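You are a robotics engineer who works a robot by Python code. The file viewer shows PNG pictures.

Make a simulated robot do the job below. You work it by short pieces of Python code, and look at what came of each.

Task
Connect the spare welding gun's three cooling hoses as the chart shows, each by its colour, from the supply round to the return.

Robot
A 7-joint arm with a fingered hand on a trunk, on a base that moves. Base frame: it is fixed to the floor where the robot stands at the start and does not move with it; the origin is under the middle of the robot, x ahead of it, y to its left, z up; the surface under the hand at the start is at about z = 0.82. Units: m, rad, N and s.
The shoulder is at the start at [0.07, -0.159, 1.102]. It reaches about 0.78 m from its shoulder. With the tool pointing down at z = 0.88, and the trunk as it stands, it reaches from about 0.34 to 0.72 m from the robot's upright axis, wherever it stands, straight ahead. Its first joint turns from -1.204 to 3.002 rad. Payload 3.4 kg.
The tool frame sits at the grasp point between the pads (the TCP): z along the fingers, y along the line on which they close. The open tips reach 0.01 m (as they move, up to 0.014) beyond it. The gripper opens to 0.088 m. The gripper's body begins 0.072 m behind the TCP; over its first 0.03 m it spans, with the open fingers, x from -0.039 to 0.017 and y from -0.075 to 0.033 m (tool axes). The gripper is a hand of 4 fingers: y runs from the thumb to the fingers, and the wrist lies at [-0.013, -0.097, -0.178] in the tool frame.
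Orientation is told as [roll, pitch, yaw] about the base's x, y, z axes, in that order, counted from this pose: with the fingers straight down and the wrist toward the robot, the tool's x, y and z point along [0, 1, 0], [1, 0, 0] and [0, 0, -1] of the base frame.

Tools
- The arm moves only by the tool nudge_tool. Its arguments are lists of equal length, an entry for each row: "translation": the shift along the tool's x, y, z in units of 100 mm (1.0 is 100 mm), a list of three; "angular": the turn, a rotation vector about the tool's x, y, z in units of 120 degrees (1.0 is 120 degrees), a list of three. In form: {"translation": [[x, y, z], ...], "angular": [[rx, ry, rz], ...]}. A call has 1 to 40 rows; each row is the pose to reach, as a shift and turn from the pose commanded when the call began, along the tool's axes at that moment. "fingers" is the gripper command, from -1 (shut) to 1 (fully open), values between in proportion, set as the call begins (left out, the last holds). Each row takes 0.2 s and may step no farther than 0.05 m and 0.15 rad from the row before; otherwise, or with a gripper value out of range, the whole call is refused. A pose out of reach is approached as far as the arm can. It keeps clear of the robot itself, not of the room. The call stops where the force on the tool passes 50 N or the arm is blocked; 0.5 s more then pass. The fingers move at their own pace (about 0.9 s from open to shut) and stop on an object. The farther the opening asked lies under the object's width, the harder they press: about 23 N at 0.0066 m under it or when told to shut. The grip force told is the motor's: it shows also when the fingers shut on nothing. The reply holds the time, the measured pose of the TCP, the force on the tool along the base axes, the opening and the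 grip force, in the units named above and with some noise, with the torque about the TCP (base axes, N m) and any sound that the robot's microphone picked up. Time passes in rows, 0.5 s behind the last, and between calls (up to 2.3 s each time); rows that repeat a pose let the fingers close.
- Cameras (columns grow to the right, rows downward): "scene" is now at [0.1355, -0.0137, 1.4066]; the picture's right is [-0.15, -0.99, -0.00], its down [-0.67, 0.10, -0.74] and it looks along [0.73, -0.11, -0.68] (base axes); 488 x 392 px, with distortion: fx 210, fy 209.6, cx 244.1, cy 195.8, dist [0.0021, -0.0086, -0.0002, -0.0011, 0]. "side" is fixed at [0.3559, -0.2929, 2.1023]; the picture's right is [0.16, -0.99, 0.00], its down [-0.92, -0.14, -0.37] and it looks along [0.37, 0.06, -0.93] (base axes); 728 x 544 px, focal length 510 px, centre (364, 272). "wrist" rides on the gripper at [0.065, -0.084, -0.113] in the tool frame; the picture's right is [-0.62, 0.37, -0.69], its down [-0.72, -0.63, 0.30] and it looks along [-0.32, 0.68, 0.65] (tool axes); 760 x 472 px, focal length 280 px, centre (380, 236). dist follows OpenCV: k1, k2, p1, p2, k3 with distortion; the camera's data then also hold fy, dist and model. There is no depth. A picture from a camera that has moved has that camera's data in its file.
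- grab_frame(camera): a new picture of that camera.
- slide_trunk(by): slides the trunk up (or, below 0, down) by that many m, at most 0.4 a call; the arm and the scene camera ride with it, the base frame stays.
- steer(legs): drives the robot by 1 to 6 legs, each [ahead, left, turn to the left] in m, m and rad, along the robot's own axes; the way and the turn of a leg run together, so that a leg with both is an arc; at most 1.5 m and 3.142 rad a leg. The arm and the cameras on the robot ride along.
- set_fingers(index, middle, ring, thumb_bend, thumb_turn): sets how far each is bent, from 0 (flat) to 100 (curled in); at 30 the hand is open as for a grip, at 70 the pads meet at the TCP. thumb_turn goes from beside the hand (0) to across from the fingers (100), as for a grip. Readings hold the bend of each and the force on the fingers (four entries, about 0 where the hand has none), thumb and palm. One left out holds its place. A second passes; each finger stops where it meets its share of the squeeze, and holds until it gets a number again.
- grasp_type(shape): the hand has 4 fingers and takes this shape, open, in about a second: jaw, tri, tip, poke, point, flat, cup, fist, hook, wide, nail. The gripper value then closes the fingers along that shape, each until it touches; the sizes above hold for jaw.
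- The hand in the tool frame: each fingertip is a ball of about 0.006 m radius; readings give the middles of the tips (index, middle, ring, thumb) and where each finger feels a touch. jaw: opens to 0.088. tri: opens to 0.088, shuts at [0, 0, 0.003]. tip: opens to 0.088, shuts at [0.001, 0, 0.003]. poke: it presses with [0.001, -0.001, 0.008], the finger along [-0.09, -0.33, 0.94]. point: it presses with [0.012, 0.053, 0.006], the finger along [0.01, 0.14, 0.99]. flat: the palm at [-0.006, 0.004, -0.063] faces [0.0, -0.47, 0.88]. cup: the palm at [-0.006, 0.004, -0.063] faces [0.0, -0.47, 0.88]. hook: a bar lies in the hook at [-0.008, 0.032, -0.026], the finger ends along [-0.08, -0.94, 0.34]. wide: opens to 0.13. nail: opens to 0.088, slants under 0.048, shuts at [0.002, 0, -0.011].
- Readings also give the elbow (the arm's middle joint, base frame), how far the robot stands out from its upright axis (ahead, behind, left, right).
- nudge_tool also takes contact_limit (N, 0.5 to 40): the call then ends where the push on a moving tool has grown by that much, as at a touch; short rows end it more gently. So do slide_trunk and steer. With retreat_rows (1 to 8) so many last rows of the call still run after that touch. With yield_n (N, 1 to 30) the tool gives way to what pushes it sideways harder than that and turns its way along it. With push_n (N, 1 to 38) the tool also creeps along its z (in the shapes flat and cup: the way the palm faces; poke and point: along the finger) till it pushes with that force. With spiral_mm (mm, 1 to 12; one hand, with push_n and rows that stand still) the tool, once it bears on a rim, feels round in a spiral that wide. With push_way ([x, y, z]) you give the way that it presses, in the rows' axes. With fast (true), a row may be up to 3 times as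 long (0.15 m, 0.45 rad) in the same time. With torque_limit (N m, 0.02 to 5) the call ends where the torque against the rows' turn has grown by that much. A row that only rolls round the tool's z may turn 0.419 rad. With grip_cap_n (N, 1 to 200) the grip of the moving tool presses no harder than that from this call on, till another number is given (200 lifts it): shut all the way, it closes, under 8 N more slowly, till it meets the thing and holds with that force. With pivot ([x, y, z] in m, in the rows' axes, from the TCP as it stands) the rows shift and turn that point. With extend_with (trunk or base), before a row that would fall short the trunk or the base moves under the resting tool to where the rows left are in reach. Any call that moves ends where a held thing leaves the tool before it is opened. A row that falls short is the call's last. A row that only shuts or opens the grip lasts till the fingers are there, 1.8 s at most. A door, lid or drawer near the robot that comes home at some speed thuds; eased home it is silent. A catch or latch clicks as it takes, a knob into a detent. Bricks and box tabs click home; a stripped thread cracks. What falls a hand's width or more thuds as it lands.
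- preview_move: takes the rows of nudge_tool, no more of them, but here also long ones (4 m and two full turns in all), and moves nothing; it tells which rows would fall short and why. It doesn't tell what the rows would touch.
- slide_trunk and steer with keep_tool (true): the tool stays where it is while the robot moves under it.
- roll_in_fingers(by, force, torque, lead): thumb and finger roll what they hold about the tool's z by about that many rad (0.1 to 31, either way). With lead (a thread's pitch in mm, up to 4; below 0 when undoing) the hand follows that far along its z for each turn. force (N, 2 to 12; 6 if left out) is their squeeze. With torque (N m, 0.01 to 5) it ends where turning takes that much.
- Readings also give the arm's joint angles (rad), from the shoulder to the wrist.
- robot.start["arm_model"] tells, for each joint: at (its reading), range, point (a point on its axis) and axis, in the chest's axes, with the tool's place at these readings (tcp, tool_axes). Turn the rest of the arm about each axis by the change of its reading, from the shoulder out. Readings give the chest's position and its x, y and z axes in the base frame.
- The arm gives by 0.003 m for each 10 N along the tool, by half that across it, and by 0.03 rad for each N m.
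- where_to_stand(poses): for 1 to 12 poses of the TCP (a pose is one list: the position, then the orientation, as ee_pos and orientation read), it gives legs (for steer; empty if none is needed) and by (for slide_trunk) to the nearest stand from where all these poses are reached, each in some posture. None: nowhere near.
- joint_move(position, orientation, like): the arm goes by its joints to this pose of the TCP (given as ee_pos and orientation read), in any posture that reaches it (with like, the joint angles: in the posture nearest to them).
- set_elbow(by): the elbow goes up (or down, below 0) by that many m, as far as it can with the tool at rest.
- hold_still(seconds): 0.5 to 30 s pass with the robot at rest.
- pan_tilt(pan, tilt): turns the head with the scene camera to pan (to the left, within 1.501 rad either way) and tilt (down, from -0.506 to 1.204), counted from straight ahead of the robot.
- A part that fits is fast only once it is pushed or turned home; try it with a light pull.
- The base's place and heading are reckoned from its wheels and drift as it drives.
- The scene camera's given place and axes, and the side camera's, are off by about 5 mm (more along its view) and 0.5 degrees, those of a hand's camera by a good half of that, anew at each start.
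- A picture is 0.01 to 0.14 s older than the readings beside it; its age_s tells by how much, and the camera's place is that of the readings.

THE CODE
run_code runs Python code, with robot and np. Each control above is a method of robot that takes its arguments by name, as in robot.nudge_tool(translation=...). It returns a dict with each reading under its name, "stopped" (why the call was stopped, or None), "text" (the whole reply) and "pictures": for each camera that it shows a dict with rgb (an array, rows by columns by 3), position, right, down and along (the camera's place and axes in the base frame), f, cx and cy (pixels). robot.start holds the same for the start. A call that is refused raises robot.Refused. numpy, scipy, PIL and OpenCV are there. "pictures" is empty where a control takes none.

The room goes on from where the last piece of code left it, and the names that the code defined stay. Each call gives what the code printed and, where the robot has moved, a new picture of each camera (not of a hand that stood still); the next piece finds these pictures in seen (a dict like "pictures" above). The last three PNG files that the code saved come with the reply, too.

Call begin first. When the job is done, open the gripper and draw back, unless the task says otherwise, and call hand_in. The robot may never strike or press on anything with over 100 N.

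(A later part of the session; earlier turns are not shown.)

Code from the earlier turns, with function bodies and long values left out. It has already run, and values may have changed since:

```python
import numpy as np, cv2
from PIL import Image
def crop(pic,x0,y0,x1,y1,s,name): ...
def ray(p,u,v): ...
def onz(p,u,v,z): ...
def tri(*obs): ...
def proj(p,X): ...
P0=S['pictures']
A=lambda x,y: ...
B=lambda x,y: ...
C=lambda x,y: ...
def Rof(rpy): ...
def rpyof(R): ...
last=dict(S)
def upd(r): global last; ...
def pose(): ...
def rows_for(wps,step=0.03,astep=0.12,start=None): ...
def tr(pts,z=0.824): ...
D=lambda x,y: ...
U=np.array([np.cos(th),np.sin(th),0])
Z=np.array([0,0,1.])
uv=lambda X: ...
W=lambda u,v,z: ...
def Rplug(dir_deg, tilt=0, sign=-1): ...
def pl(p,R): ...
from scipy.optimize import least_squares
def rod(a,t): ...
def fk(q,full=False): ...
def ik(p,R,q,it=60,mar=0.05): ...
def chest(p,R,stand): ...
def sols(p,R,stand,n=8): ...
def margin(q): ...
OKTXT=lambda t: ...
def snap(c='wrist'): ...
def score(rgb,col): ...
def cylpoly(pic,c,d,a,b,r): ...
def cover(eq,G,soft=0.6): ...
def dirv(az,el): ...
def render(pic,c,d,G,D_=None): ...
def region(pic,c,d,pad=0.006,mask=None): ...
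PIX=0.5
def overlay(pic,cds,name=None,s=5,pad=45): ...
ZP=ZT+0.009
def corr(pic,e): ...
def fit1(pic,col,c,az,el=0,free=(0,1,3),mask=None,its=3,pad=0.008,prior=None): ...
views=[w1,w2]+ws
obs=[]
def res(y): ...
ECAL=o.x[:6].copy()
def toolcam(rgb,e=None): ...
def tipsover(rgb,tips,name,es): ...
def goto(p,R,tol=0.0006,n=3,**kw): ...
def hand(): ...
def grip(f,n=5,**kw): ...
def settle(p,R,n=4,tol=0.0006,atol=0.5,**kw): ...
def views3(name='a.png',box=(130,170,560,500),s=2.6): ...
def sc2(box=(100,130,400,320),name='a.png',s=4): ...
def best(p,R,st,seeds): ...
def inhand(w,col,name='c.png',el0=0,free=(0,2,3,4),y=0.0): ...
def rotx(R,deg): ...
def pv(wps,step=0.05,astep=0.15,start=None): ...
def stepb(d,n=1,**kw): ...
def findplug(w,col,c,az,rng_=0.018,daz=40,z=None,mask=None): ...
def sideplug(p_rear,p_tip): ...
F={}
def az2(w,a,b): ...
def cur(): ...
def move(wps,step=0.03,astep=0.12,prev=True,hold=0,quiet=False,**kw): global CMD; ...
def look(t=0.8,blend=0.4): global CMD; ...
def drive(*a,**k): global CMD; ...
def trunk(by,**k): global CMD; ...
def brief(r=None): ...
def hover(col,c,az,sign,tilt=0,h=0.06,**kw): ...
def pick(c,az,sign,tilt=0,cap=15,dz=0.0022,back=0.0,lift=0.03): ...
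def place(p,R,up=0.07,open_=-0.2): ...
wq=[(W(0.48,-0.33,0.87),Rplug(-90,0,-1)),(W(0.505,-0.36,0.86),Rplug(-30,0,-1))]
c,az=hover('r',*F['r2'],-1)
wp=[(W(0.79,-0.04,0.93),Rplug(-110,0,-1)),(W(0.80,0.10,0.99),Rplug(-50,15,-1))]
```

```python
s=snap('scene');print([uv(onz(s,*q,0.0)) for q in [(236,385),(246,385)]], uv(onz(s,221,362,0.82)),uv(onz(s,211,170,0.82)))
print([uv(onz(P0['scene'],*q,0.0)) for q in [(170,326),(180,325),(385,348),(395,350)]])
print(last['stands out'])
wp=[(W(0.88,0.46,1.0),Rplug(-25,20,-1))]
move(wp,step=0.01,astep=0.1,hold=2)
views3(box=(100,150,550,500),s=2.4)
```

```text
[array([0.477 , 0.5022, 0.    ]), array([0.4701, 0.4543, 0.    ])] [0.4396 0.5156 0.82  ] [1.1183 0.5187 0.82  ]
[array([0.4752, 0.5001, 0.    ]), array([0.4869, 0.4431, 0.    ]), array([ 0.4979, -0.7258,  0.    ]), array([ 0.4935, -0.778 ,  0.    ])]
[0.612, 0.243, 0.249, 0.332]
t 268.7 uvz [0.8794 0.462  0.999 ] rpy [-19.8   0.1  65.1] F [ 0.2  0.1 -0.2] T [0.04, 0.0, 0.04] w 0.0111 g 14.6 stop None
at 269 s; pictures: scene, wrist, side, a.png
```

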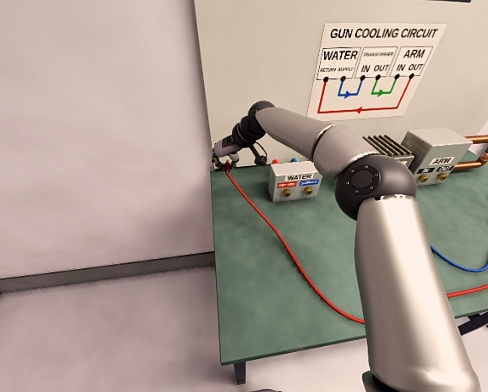

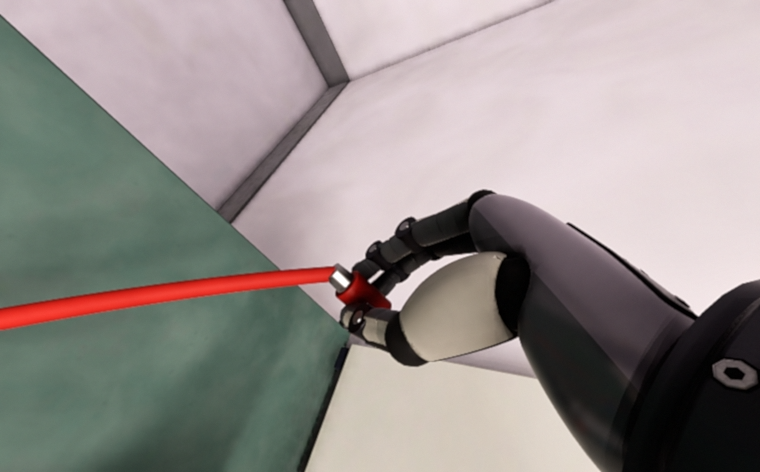

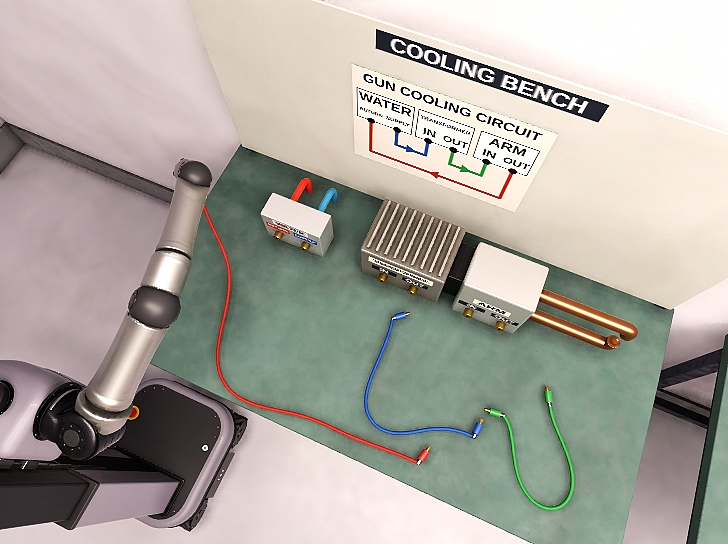

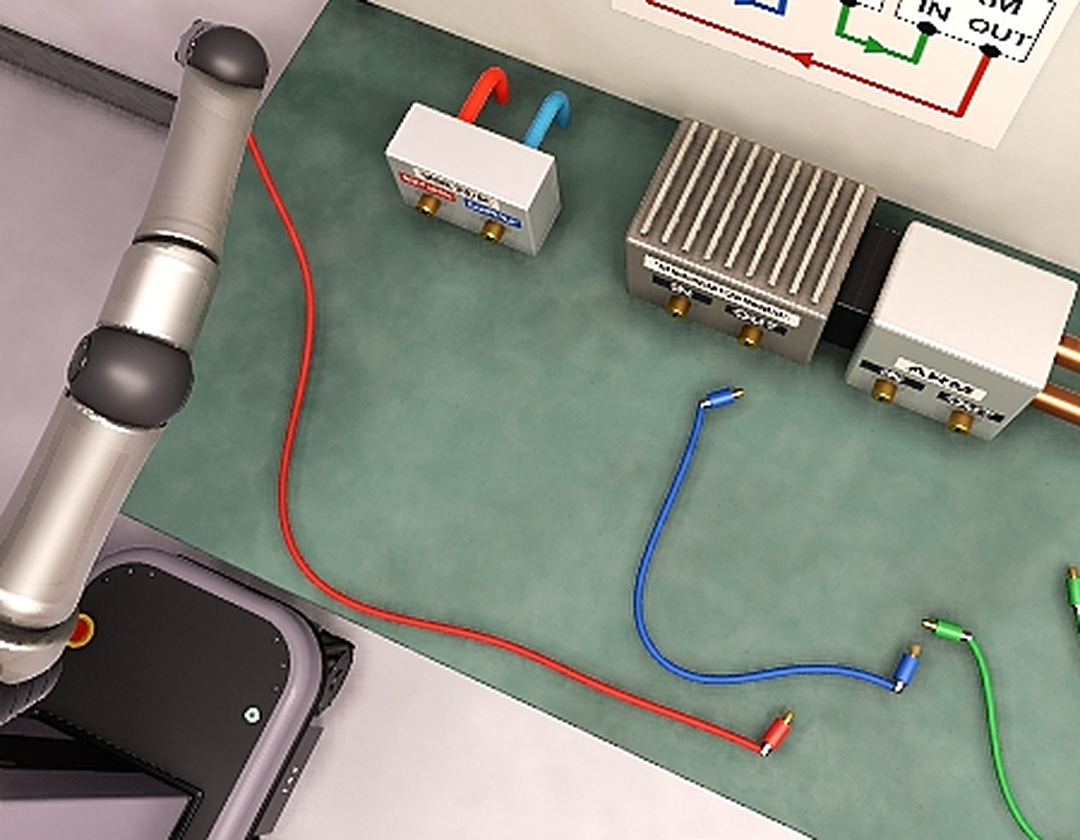

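```python
for t in [5,10,15]:
    Rp=Rplug(-10,t,-1)
    if pv([(W(0.85,0.45,0.88),Rp),(W(0.845,0.45,0.833),Rp)],start=cur()): break
move([(W(0.85,0.45,0.88),Rp)],step=0.01)
place(W(0.845,0.45,0.834),Rp,up=0.08)
move([(W(0.75,0.36,1.02),Rplug(75,10,1))],step=0.02)
views3(box=(100,150,550,500),s=2.4)
```

```text
4 every row is in reach
t 272.1 uvz [0.8509 0.4517 0.8787] rpy [-5.3  0.  80.2] F [ 0.  -0.5  0. ] T [-0.01, 0.0, 0.0] w 0.0111 g 15.4 stop None
t 274.2 uvz [0.8461 0.4499 0.8337] rpy [-5.1  0.  80.3] F [-0.1 -0.4  0.7] T [0.0, 0.0, 0.01] w 0.0111 g 15.2 stop None
t 276.2 uvz [0.8461 0.4502 0.8337] rpy [-5.1  0.1 80.3] F [ 0.1  0.1 -0. ] T [-0.01, 0.01, -0.03] w 0.0351 g 0.0 stop None
t 278.1 uvz [0.8459 0.4501 0.9139] rpy [-5.1  0.1 80.3] F [-0.3  0.1 -0.1] T [0.04, 0.02, -0.01] w 0.0351 g 0.1 stop None
t 281.5 uvz [0.749  0.3595 1.0185] rpy [ 10.1  -0.3 -14.9] F [-0.4 -0.4 -0.7] T [-0.03, -0.01, -0.03] w 0.0351 g 0.0 stop None
at 281 s; pictures: scene, wrist, side, a.png
```

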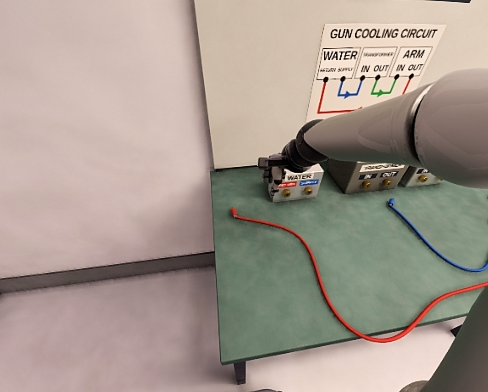

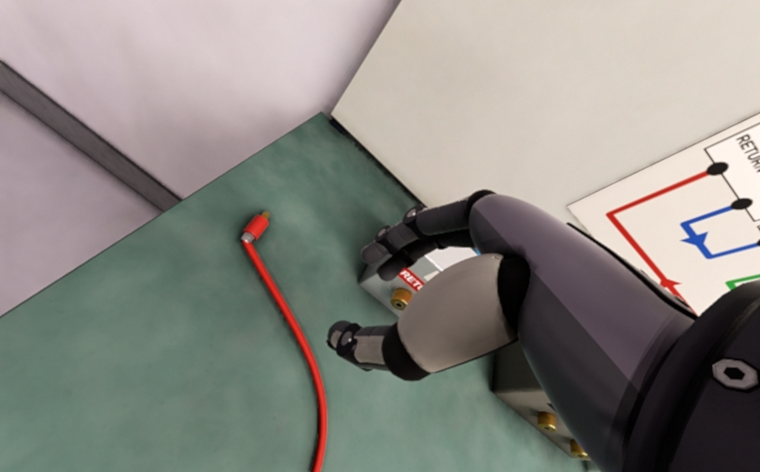

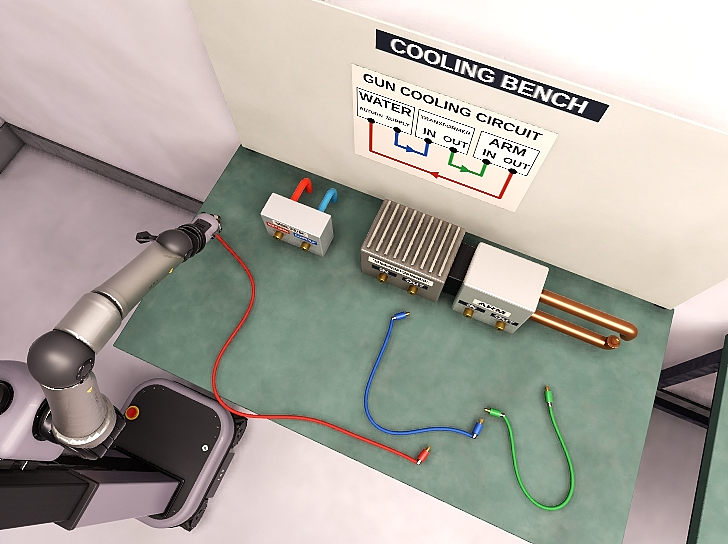

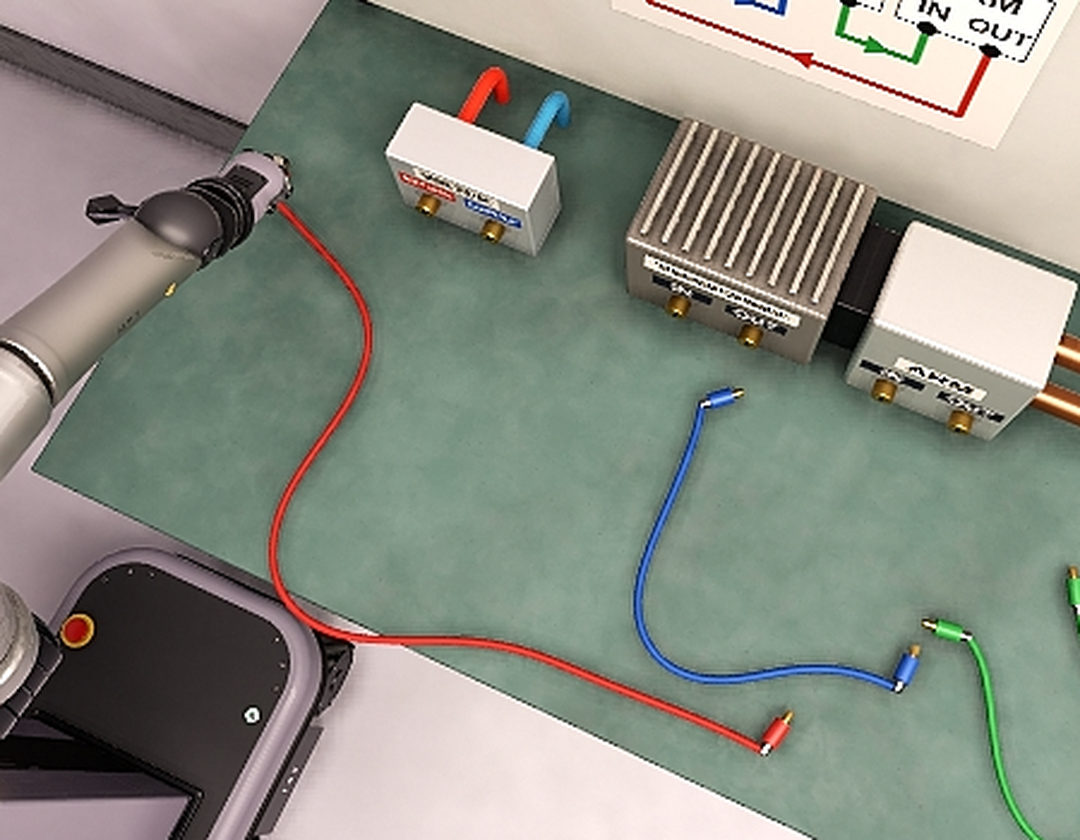

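```python
print(last['joint angles'],last['chest position'])
def Rins(tilt,roll=0,az=-14.9):
    d=dirv(np.radians(az),0);return rod(d,np.radians(roll))@Rplug(az,tilt,1)
print(Rins(25,15)@toolcam(None)['position'],Rins(25,0)@toolcam(None)['position'])
for v in (0.181,0.262):
  for t,ro in [(20,0),(25,0),(25,15)]:
    print(v,t,ro,end=': ');pv([(W(0.76,v,0.93),Rins(t,ro)),(W(0.82,v,0.87),Rins(t,ro)),(W(0.865,v,0.87),Rins(t,ro))],start=cur())
```

```text
[2.871, 0.115, 0.019, 1.843, 0.131, -0.379, -0.089] [0.3339, 0.4216, 1.057]
[0.021  0.0393 0.1456] [0.0303 0.0743 0.1294]
0.181 20 0: 14 every row is in reach
0.181 25 0: 14 every row is in reach
0.181 25 15: 14 every row is in reach
0.262 20 0: 14 every row is in reach
0.262 25 0: 14 every row is in reach
0.262 25 15: 14 every row is in reach
at 281 s; pictures: scene, wrist, side
```

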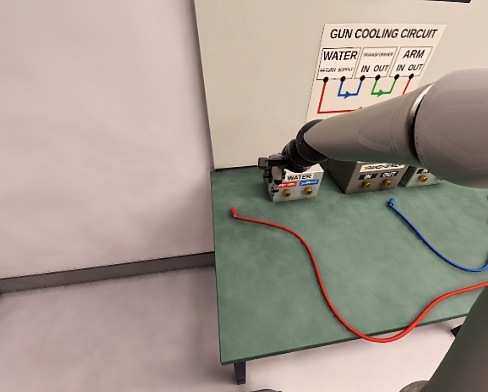

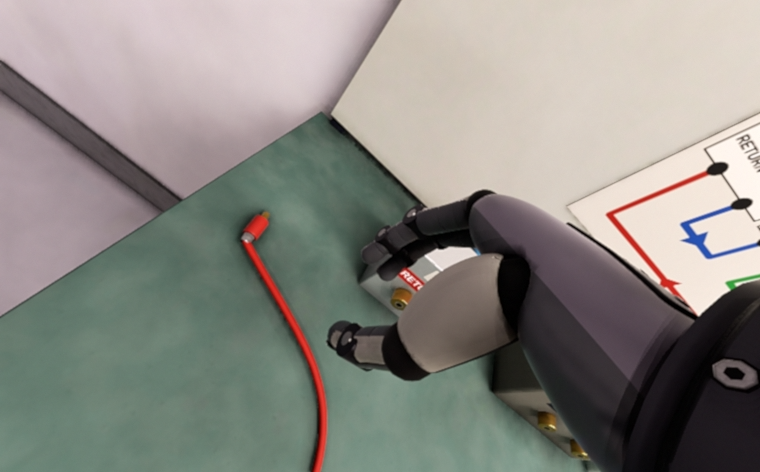

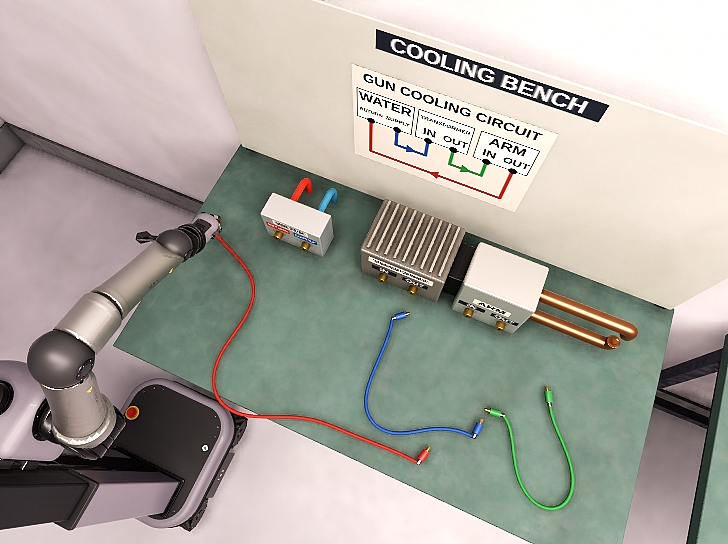

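```python
PV=[]
def rawlook(t=0.7):
    upd(robot.hold_still(seconds=t));w=snap();w['tool']=pose();return w
for (u,v,z),R in [((0.78,0.17,0.93),Rplug(75,0,1)),((0.81,0.12,0.885),Rplug(70,10,1)),((0.80,0.15,0.90),Rplug(35,20,1)),((0.80,0.14,0.88),Rplug(10,30,1)),((0.80,0.18,0.87),Rins(25)),((0.825,0.18,0.87),Rins(25)),((0.81,0.20,0.88),Rins(40)),((0.80,0.17,0.92),Rins(15,15)),((0.81,0.26,0.87),Rins(25)),((0.76,0.22,0.90),Rins(30,0,-30))]:
    try:
        move([(W(u,v,z),R)],step=0.02,hold=1,quiet=True);PV.append(rawlook())
    except RuntimeError as e: print(e)
print(last['joint angles'])
ims=[np.array(Image.fromarray(w['rgb']).resize((456,283))) for w in PV]
while len(ims)<12: ims.append(ims[0]*0)
Image.fromarray(np.vstack([np.hstack(ims[i*3:i*3+3]) for i in range(4)])).save('a.png')
crop(PV[5],150,100,450,340,4,'b.png')
```

```text
[2.463, -0.059, -0.033, 1.773, 2.014, 0.792, -0.227]
at 304 s; pictures: scene, wrist, side, a.png, b.png
```

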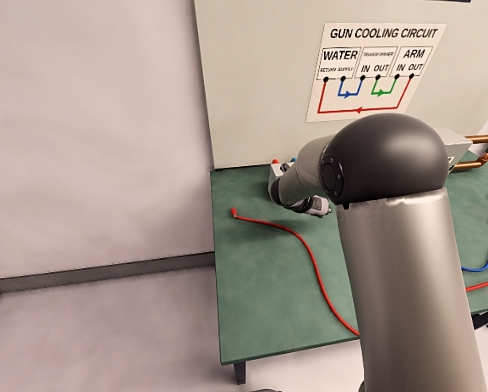

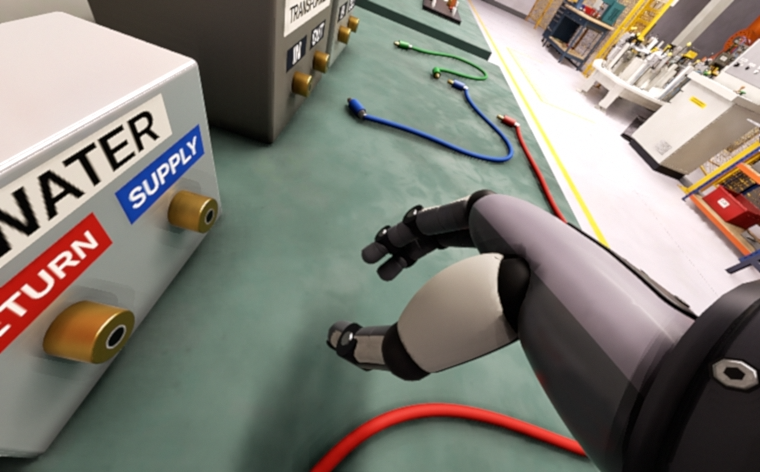

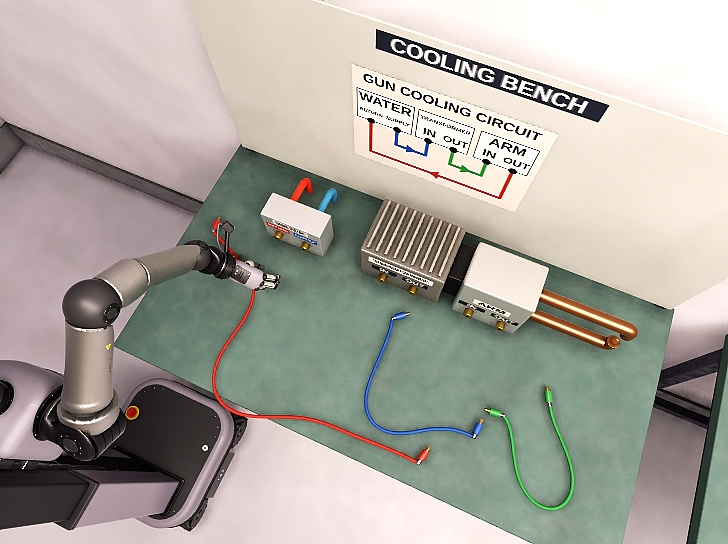

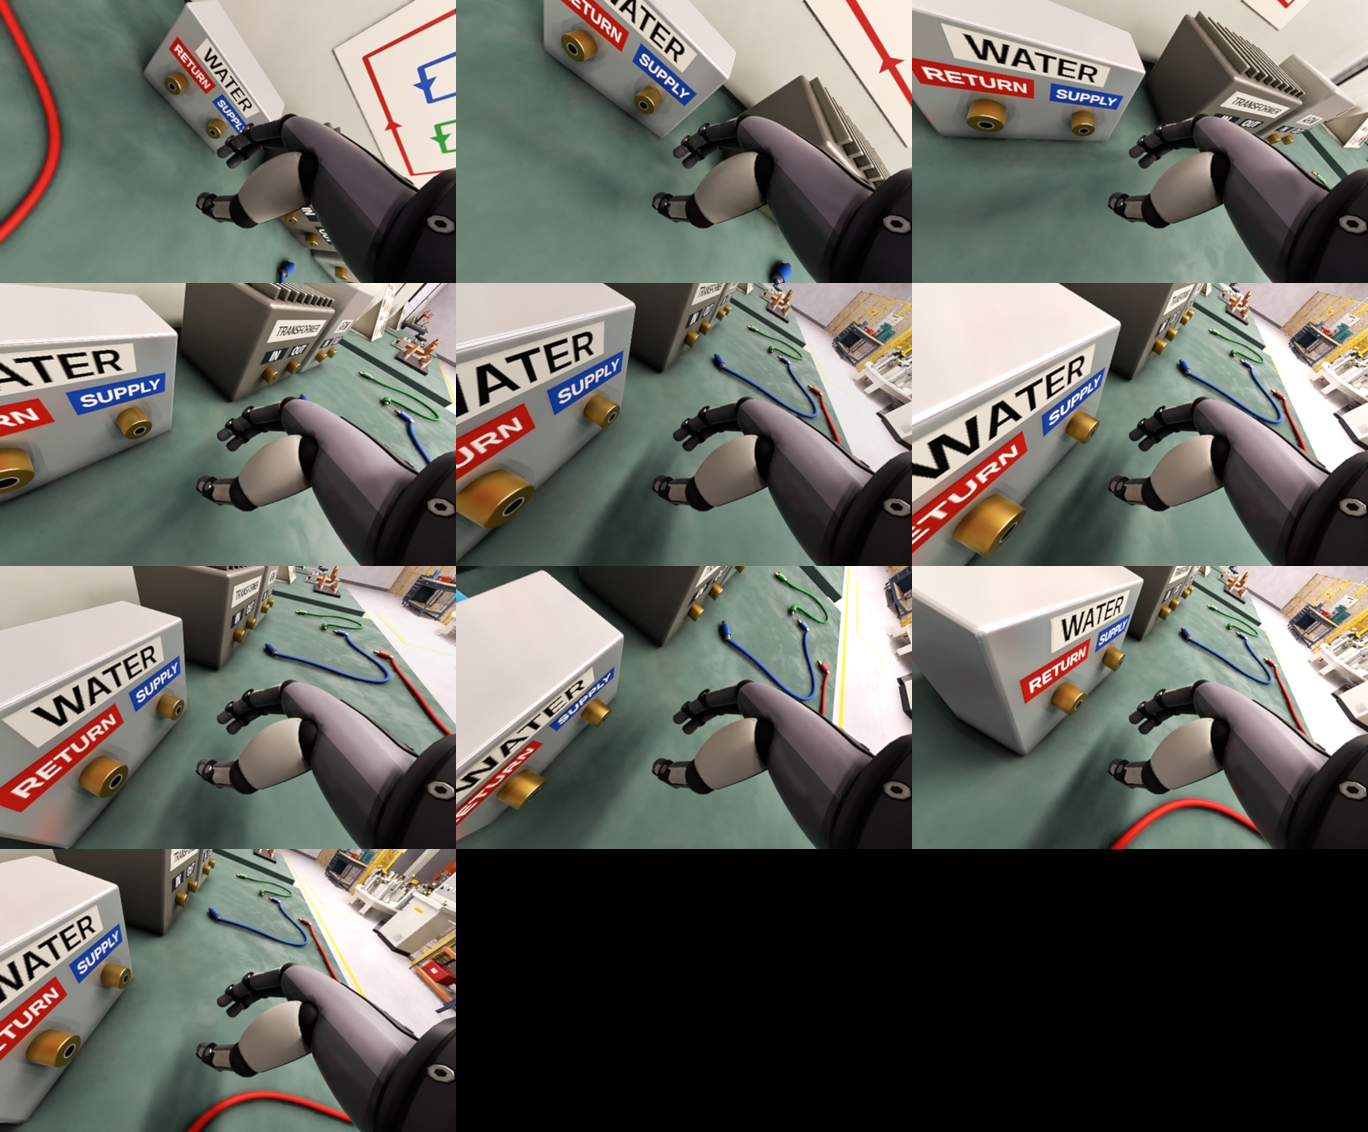

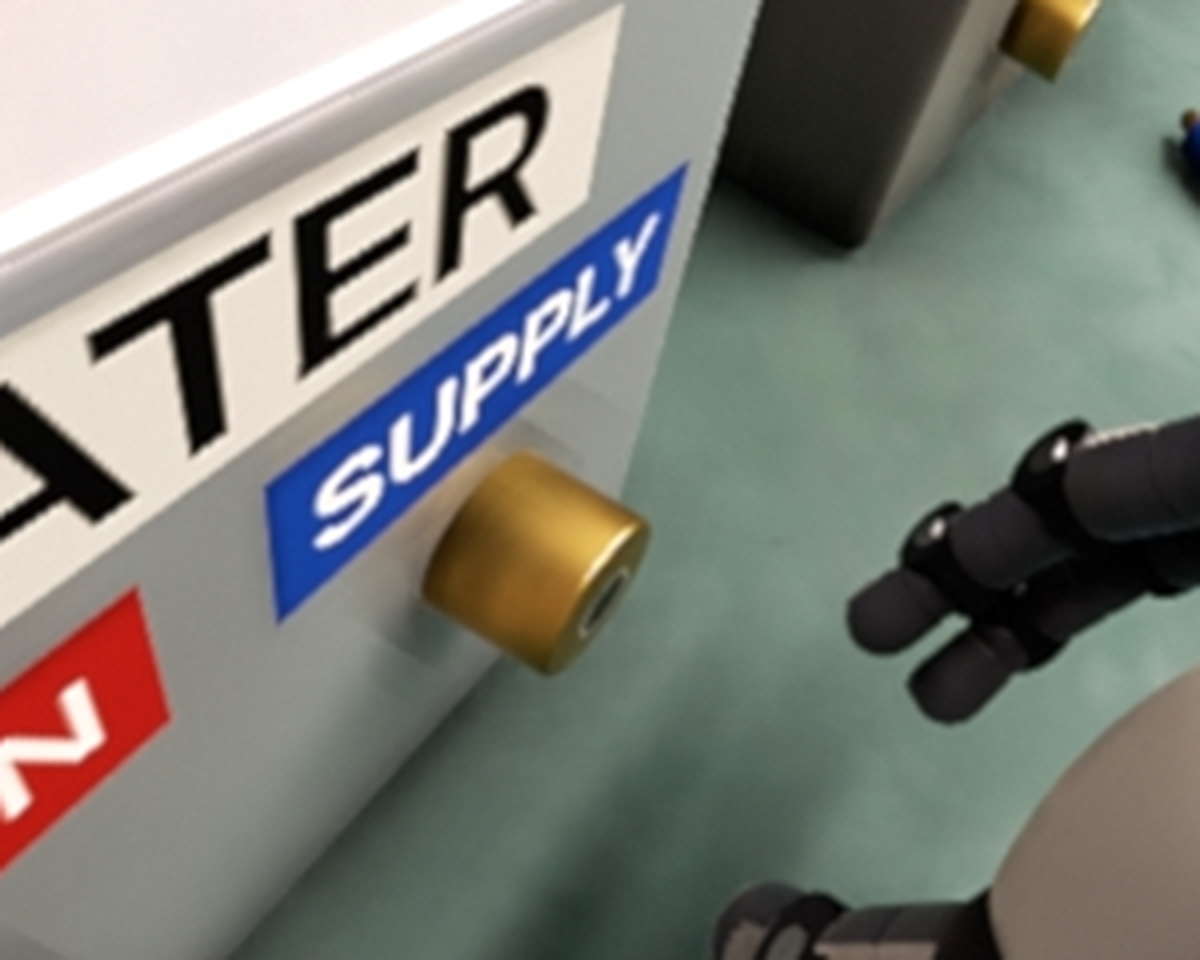

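```python
PO=dict(R=0.0115,L=0.018,r=0.005)
def brass(rgb):
    a=rgb.astype(float);r,g,b=a[...,0],a[...,1],a[...,2]
    s=(np.minimum(r,g*1.5)-b)/(r+12);return np.clip((s-0.16)/0.28,0,1)*np.clip((r-g*0.9)/(0.08*g+2),0,1)
def rport(pic,c,d,G,P_=None):
    P_=P_ or PO
    m=cover(cylpoly(pic,c,d,0,P_['L'],P_['R'])[1],G)
    if (c-pic['position'])@d>0.002: m=m*(1-cover(cylpoly(pic,c,d,0,1e-5,P_['r'])[1],G))
    return m
def pregion(pic,c,d,pad,mask=None):
    q,eq=cylpoly(pic,c,d,-pad,PO['L']+pad*0.6,PO['R']+pad)
    H,Wd=pic['rgb'].shape[:2];x0,y0=np.maximum(q.min(0).astype(int),0);x1,y1=np.minimum(q.max(0).astype(int)+2,[Wd,H])
    xx,yy=np.meshgrid(np.arange(x0,x1),np.arange(y0,y1));I=np.c_[xx.ravel(),yy.ravel()]
    k=((I+PIX)@eq[:,:2].T+eq[:,2]).max(1)<0
    if mask is not None: k&=~mask[I[:,1],I[:,0]]
    return I[k]
def fitport(pic,c,d=None,depth=False,mask=None,pads=(0.012,0.004)):
    d=U if d is None else d;sb=brass(pic['rgb']);c=np.array(c,float)
    for pad in pads:
        e3=c-pic['position'];e3/=np.linalg.norm(e3);e1=np.cross(e3,Z);e1/=np.linalg.norm(e1);E=np.array([e1,np.cross(e3,e1),e3])[:3 if depth else 2]
        I=pregion(pic,c,d,pad,mask);G=I+PIX;a=sb[I[:,1],I[:,0]]
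        o=least_squares(lambda y:rport(pic,c+(y-100)@E/1000,d,G)-a,np.full(len(E),100.),diff_step=1e-3,xtol=1e-5,max_nfev=40);c=c+(o.x-100)@E/1000
    return c,np.sqrt(np.mean(o.fun**2))
def pover(pic,c,d=None,s=5,pad=45,extra=None):
    d=U if d is None else d;q=proj(pic,c+0.008*d);x0,y0=(q-pad).astype(int)
    im=np.array(Image.fromarray(pic['rgb']).crop((x0,y0,x0+2*pad,y0+2*pad)).resize((2*pad*s,2*pad*s),Image.BICUBIC))
    for a,b,r in [(0,PO['L'],PO['R']),(0,1e-5,PO['R']),(0,1e-5,PO['r'])]:
        cv2.polylines(im,[np.round((cylpoly(pic,c,d,a,b,r)[0]-[x0,y0])*s).astype(np.int32)],True,(0,255,255),1)
    return im
PP=[W(0.872,0.181,0.87),W(0.872,0.262,0.87)];pobs=[];ims=[]
for i,w0 in enumerate(PV):
    w=corr(w0,ECAL)
    for j in (0,1):
        q=proj(w,PP[j])
        if not(75<q[0]<720 and 30<q[1]<440): continue
        c,e=fitport(w,PP[j]);pobs.append([i,j,c]);ims.append(pover(w,c,s=3,pad=50));print(i,j,uv(c),round(e,3))
while len(ims)%6: ims.append(ims[0]*0)
Image.fromarray(np.vstack([np.hstack(ims[i:i+6]) for i in range(0,len(ims),6)])).save('a.png')
```

```text
0 0 [0.872  0.1788 0.8707] 0.203
0 1 [0.8723 0.2615 0.8702] 0.222
1 0 [0.8711 0.1793 0.869 ] 0.274
1 1 [0.8708 0.2629 0.8694] 0.259
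2 0 [0.8699 0.1774 0.8693] 0.256
2 1 [0.8704 0.2609 0.8685] 0.266
3 0 [0.8696 0.1791 0.8686] 0.256
4 0 [0.8688 0.1763 0.8714] 0.222
4 1 [0.8695 0.2591 0.8688] 0.286
5 0 [0.8678 0.1772 0.8712] 0.202
5 1 [0.8678 0.2602 0.8689] 0.3
6 0 [0.8673 0.1766 0.8703] 0.2
6 1 [0.8683 0.259  0.8681] 0.259
7 0 [0.869  0.1777 0.87  ] 0.173
7 1 [0.8704 0.2596 0.8691] 0.253
8 0 [0.8662 0.1772 0.8725] 0.165
8 1 [0.8669 0.2578 0.8706] 0.203
9 0 [0.8671 0.1762 0.8708] 0.191
9 1 [0.8682 0.258  0.8687] 0.25
at 304 s; pictures: a.png
```

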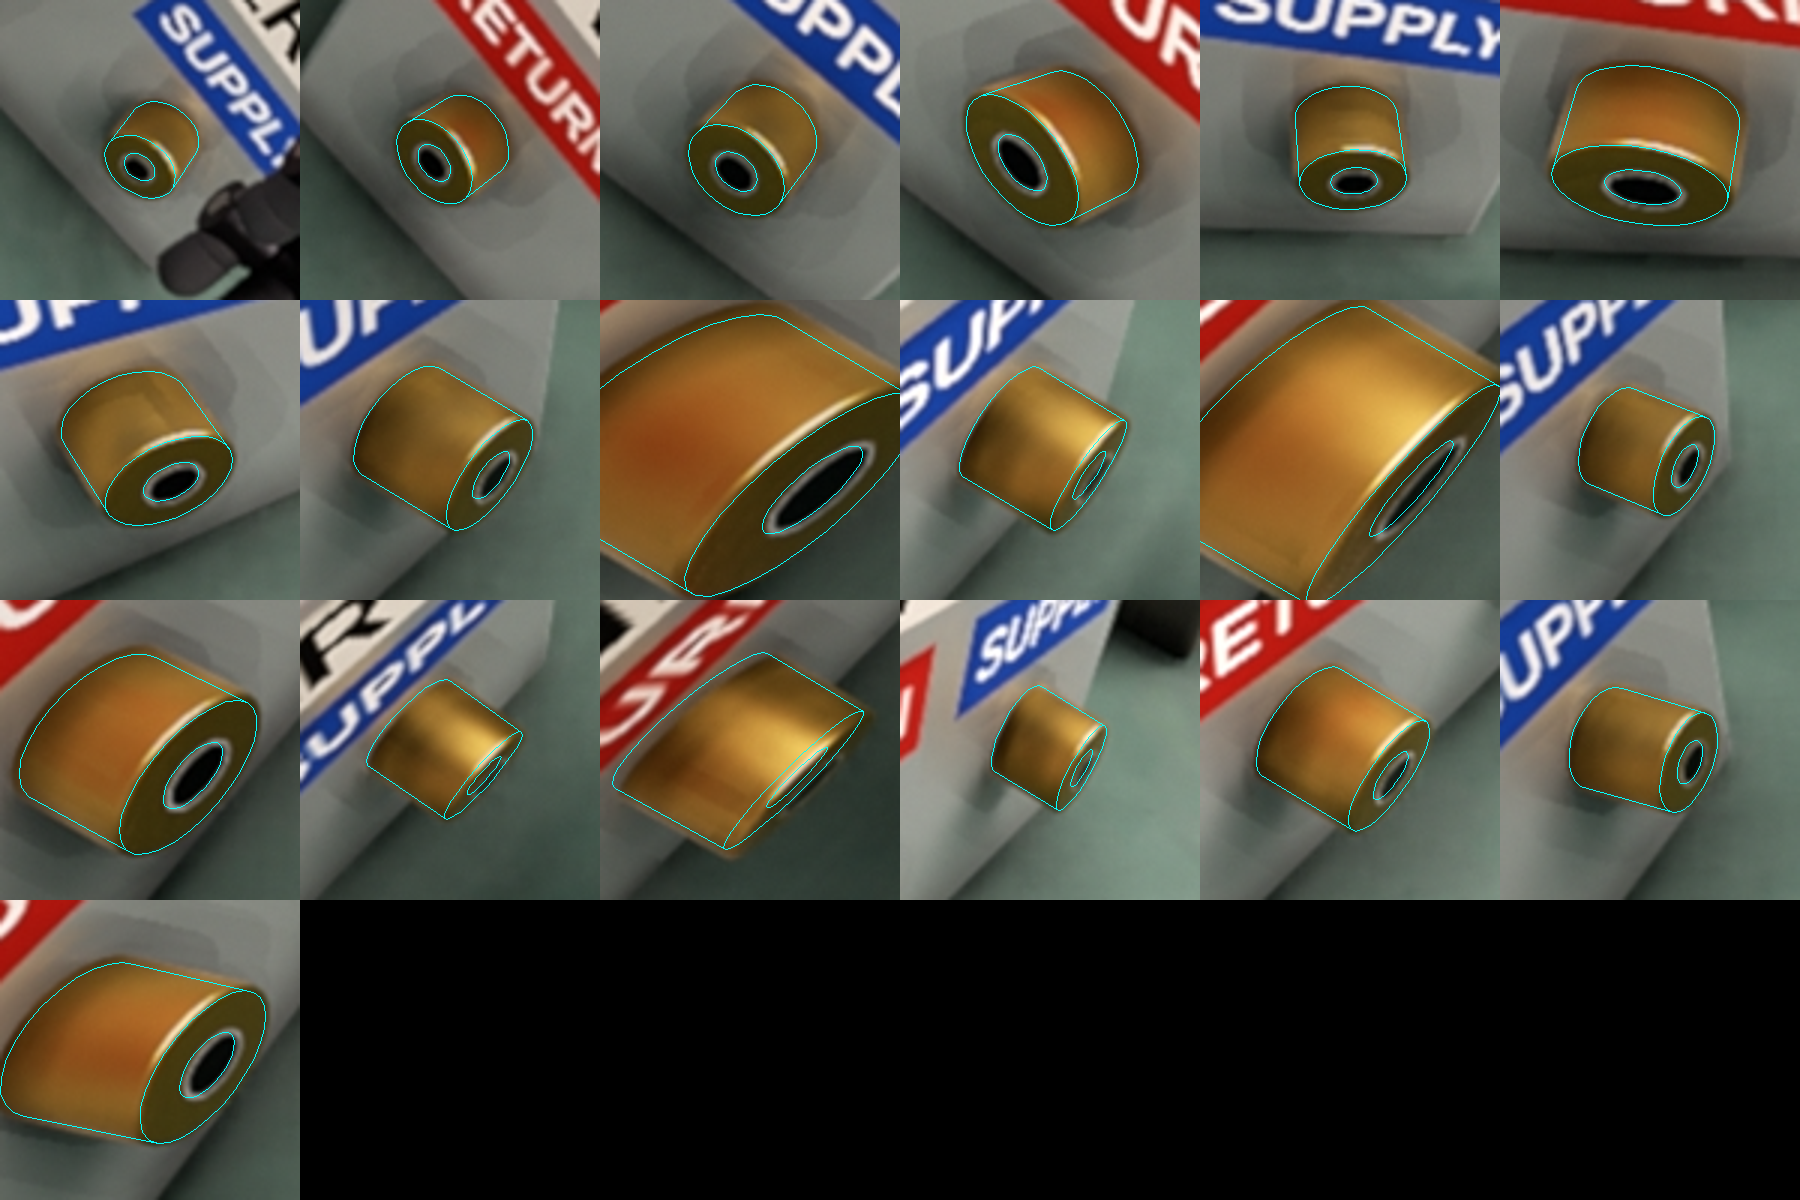

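```python
def brass(rgb):
    a=rgb.astype(float);r,g,b=a[...,0],a[...,1],a[...,2]
    s=(np.minimum(r,g*1.5)-b)/(r+12);return np.clip((s-0.22)/0.3,0,1)*np.clip((r-g*0.9)/(0.06*g+2),0,1)
PO.update(R=0.012,L=0.018,r=0.0055)
for rep in range(2):
    for ob in pobs:
        w=corr(PV[ob[0]],ECAL);e3=ob[2]-w['position'];c0=w['position']+e3*((PP[ob[1]]-w['position'])@e3)/(e3@e3)
        ob[2],e=fitport(w,c0,pads=(0.004,));ob[3:]=[proj(w,ob[2])]
    nv=len(PV);nw=len(views)
    def res(y):
        o=[];dn=y[17:17+3*nv].reshape(-1,3);dm=y[17+3*nv:].reshape(-1,3)
        for i,j,c,q in pobs: o+=list((proj(corr(PV[i],y[:6]),(y[6+3*j:9+3*j]+dn[i])/1000)-q)/0.5)
        for i,j,xx in obs: o+=list((proj(corr(views[i],y[:6]),(np.r_[y[12+2*j:14+2*j],y[16]]+dm[i])/1000)-proj(views[i],xx[:3]/1000))/0.6)
        return np.r_[o,y[:3]/3,y[3:6]/0.3,(y[16]-ZP*1000)/0.8,dn.ravel()/0.7,dm.ravel()/0.9]
    o=least_squares(res,np.r_[ECAL,PP[0]*1000,PP[1]*1000,722,244,681,246,829,np.zeros(3*nv+3*nw)])
    cov=np.linalg.inv(o.jac.T@o.jac)
    ECAL=o.x[:6].copy();PP=[o.x[6:9]/1000,o.x[9:12]/1000]
    print(ECAL,np.sqrt(np.diag(cov))[:6],uv(PP[0]),uv(PP[1]),o.x[16],np.std(o.fun[:2*len(pobs)]),np.std(o.x[17:17+3*nv]),toolcam(None)['position'])
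print(np.round(o.x[17:17+3*nv].reshape(-1,3),1))
d=PP[1]-PP[0];print(np.degrees(np.arctan2(d[1],d[0]))-90)
for i,j,c,q in pobs:
    w=corr(PV[i],ECAL);c,e=fitport(w,PP[j],depth=True,pads=(0.005,0.004));print(i,j,np.round(uv(c-PP[j])*1000,1),round(e,3))
tipsover(PV[-1]['rgb'],last['fingertips'],'a.png',[np.zeros(6),ECAL])
```

```text
[ 0.8037 -1.9592  5.8613  0.0221 -0.1221 -0.1864] [0.8178 0.9138 1.1401 0.2006 0.2022 0.1946] [0.8668 0.1792 0.8715] [0.8665 0.2597 0.8714] 829.3218141992111 0.36381171569902576 0.49692537430025496 [ 0.0632 -0.079  -0.1112]
[ 0.6231 -1.9041  5.9002  0.0305 -0.0866 -0.2019] [0.8178 0.9137 1.1399 0.2006 0.2024 0.1947] [0.8665 0.1792 0.8714] [0.8663 0.2596 0.8712] 829.3049626029646 0.386065155609679 0.5121357654082449 [ 0.0633 -0.0791 -0.111 ]
[[ 0.8  0.2  0.7]
 [-0.6 -0.1 -0. ]
 [-0.4 -0.1  0.1]
 [ 0.1  1.2 -0.5]
 [ 0.5 -0.9  0.5]
 [ 0.1  0.1  0.4]
 [-0.5  0.1 -0.3]
 [ 1.1 -0.4 -0.4]
 [-0.5  0.1 -0.3]
 [-0.7 -0.1 -0.2]]
-14.781717936688224
0 0 [ 6.3 -1.2 -4.4] 0.16
0 1 [ 4.4  1.  -2.8] 0.146
1 0 [ 1.4 -0.3 -1.9] 0.161
1 1 [ 1.3  1.1 -1.9] 0.14
2 0 [ 2.2 -1.2 -3.1] 0.173
2 1 [ 1.   0.4 -1.7] 0.144
3 0 [ 2.3  0.6 -3.7] 0.165
4 0 [ 2.6 -2.7 -2.6] 0.165
4 1 [ 1.  -0.8 -0.2] 0.143
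5 0 [ 1.6 -2.4 -3.5] 0.161
5 1 [ 0.2  0.1 -0.3] 0.162
6 0 [ 2.3 -3.  -4.3] 0.163
6 1 [ 0.7 -0.3 -2.2] 0.134
7 0 [ 2.5 -0.9 -6.1] 0.148
7 1 [ 1.9  0.8 -4. ] 0.169
8 0 [ 2.3 -7.6 -6.2] 0.169
8 1 [ 0.8 -1.7 -3.1] 0.149
9 0 [ 1.8 -3.4 -4.4] 0.147
9 1 [ 0.5 -0.7 -2. ] 0.133
at 304 s; pictures: a.png
```

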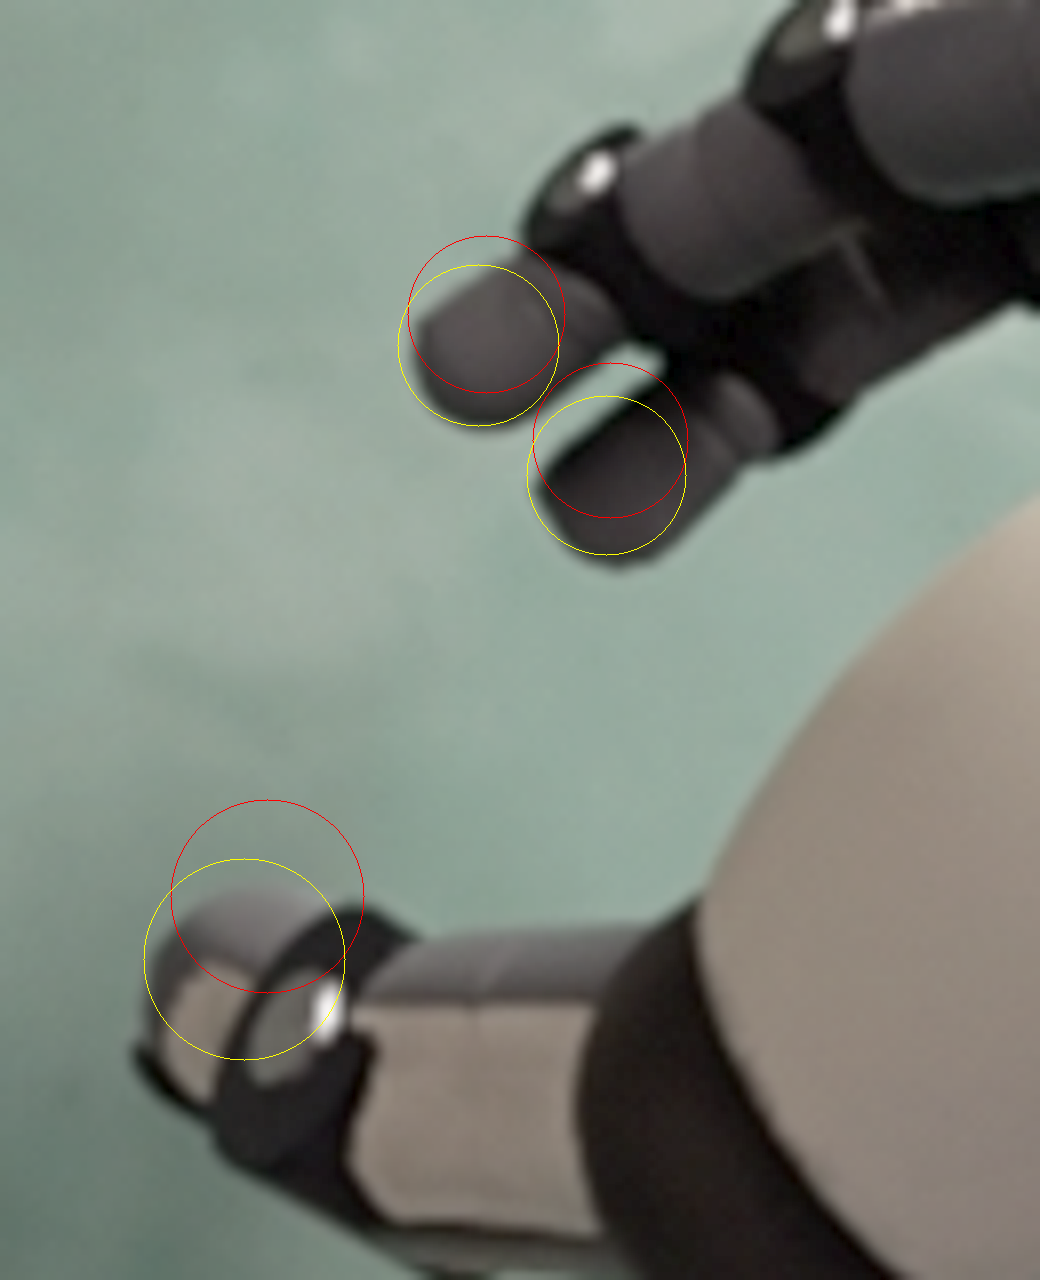

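```python
PO.update(R=0.0116);ZPORT=0.8712
def onu(p,x,y,u):
    o,d=ray(p,x,y);return uv(o+d*(u-o@U)/(d@U))
print('arm top',onu(*B(435,818),0.889),onu(*B(683,915),0.889),'trafo',onu(*B(74,697),0.889),onu(*B(365,812),0.889),'water',onu(*A(681,268),0.889),'ports',onu(*B(447,922),0.871))
move([(W(0.72,0.22,1.0),Rplug(20,10,1))],step=0.02,quiet=True)
move([(W(0.72,0.22,1.0),Rplug(-63,0,-1))],step=0.02,quiet=True)
drive(0.22,0.10)
c,az=hover('b',*F['bA'],-1,h=0.07)
```

```text
arm top [ 0.889  -0.2363  1.002 ] [ 0.889  -0.4042  1.006 ] trafo [0.889  0.0241 0.9622] [ 0.889  -0.1927  0.9665] water [0.889  0.1378 0.9351] ports [ 0.871  -0.2762  0.8763]
PREVIEW: would fall short: row 12, 13, 14, 15 (row 12: joint 7 at its end (1 is at the shoulder); short by 0.0 m and 0.052 rad; another posture of the arm reaches the last pose; with extend_with the robot looks for a place from which the rows are in reach)
fingertips at the last pose, as now bent (base frame): [[0.771, 0.046, 0.996], [0.778, 0.033, 0.997], [0.757, 0.007, 1.047], [0.732, 0.018, 0.998]]
Traceback (most recent call last):
  File "code54", line 7, in <module>
    move([(W(0.72,0.22,1.0),Rplug(-63,0,-1))],step=0.02,quiet=True)
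    ~~~~^^^^^^^^^^^^^^^^^^^^^^^^^^^^^^^^^^^^^^^^^^^^^^^^^^^^^^^^^^^
  File "code42", line 11, in move
    if not OKTXT(t): print('PREVIEW:',t);raise RuntimeError('falls short')
                                         ^^^^^^^^^^^^^^^^^^^^^^^^^^^^^^^^^
RuntimeError: falls short
at 306 s; pictures: scene, wrist, side
```

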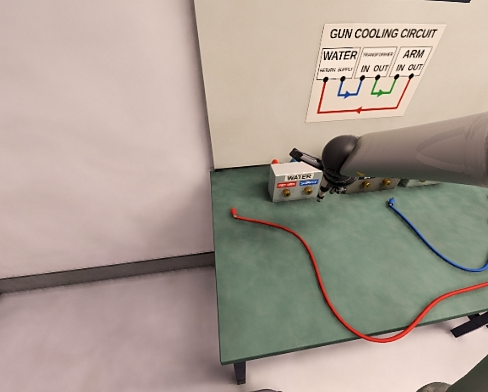

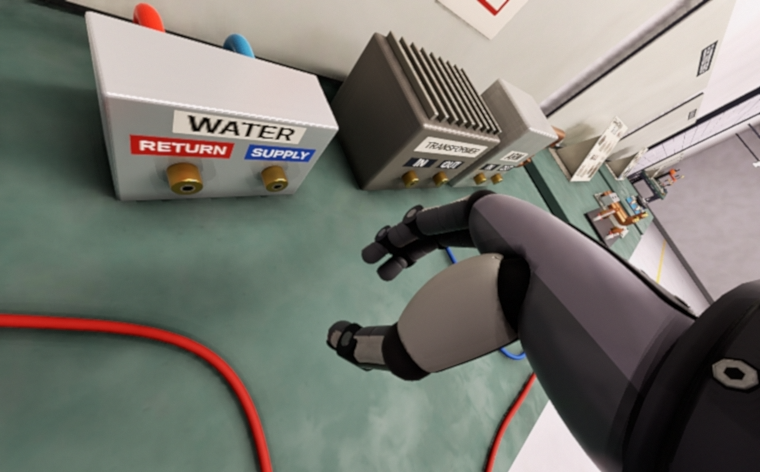

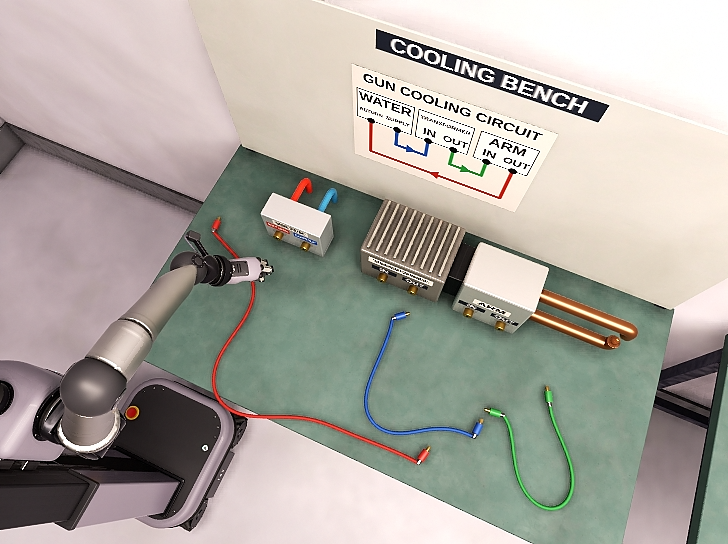

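```python
move([(W(0.70,0.28,1.06),Rplug(60,10,1))],step=0.02,quiet=True)
drive(0.22,0.08)
print(last['joint angles'],uv(np.array(last['elbow'])))
c,az=F['bA']
pv([(W(0.74,-0.1,1.0),Rplug(-63,0,-1)),(c,Rplug(-63,0,-1)),(W(0.76,0.08,0.86),Rplug(0,0,-1))],start=cur())
def stand():
    x,y,h=last['robot x, y, heading'];return (x,y,h,last['chest position'][2])
for q in sols(c,Rplug(-63,0,-1),stand(),14):
    print(np.round(q,2),round(margin(q),2),np.round(fk(q,True)[2][3],2))
```

```text
robot [0.218  0.0748] -15.183381570966816 None
[2.901, 1.011, 0.585, 1.977, 1.721, 1.101, -2.058] [ 0.3469 -0.3105  1.2093]
19 would fall short: row 7, 8, 9, 10, 11, 12, 13, 14, 15, 16, 17, 18, 19 (row 7: joint 7 at its end (1 is at the shoulder); short by 0.012 m and 0.175 rad; another posture of the arm reaches the last pose; with extend_with the robot looks for a place from which the rows are in reach)
[ 1.96  0.77  0.76  1.36 -0.74 -0.56 -0.64] 1.0 [ 0.27 -0.34  0.06]
[ 2.17  0.16 -0.16  1.36  1.03 -0.66 -1.75] 0.56 [ 0.31 -0.21  0.13]
[ 1.9  -0.32 -0.86  1.36 -1.35  1.18  1.29] 0.08 [ 0.33 -0.09  0.07]
[ 1.97  0.76  0.73  1.36 -0.71 -0.55 -0.66] 0.99 [ 0.28 -0.34  0.07]
[ 2.16  0.11 -0.22  1.36  1.12 -0.71 -1.78] 0.51 [ 0.32 -0.19  0.13]
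[ 1.87 -0.35 -0.93  1.36 -1.3   1.22  1.3 ] 0.05 [ 0.33 -0.08  0.06]
[1.04 0.82 2.25 1.36 1.4  1.14 2.76] 0.25 [ 0.26 -0.35 -0.09]
[ 1.68  0.9   1.24  1.36 -1.18 -0.74 -0.44] 1.15 [ 0.26 -0.36  0.01]
at 311 s; pictures: scene, wrist, side
```

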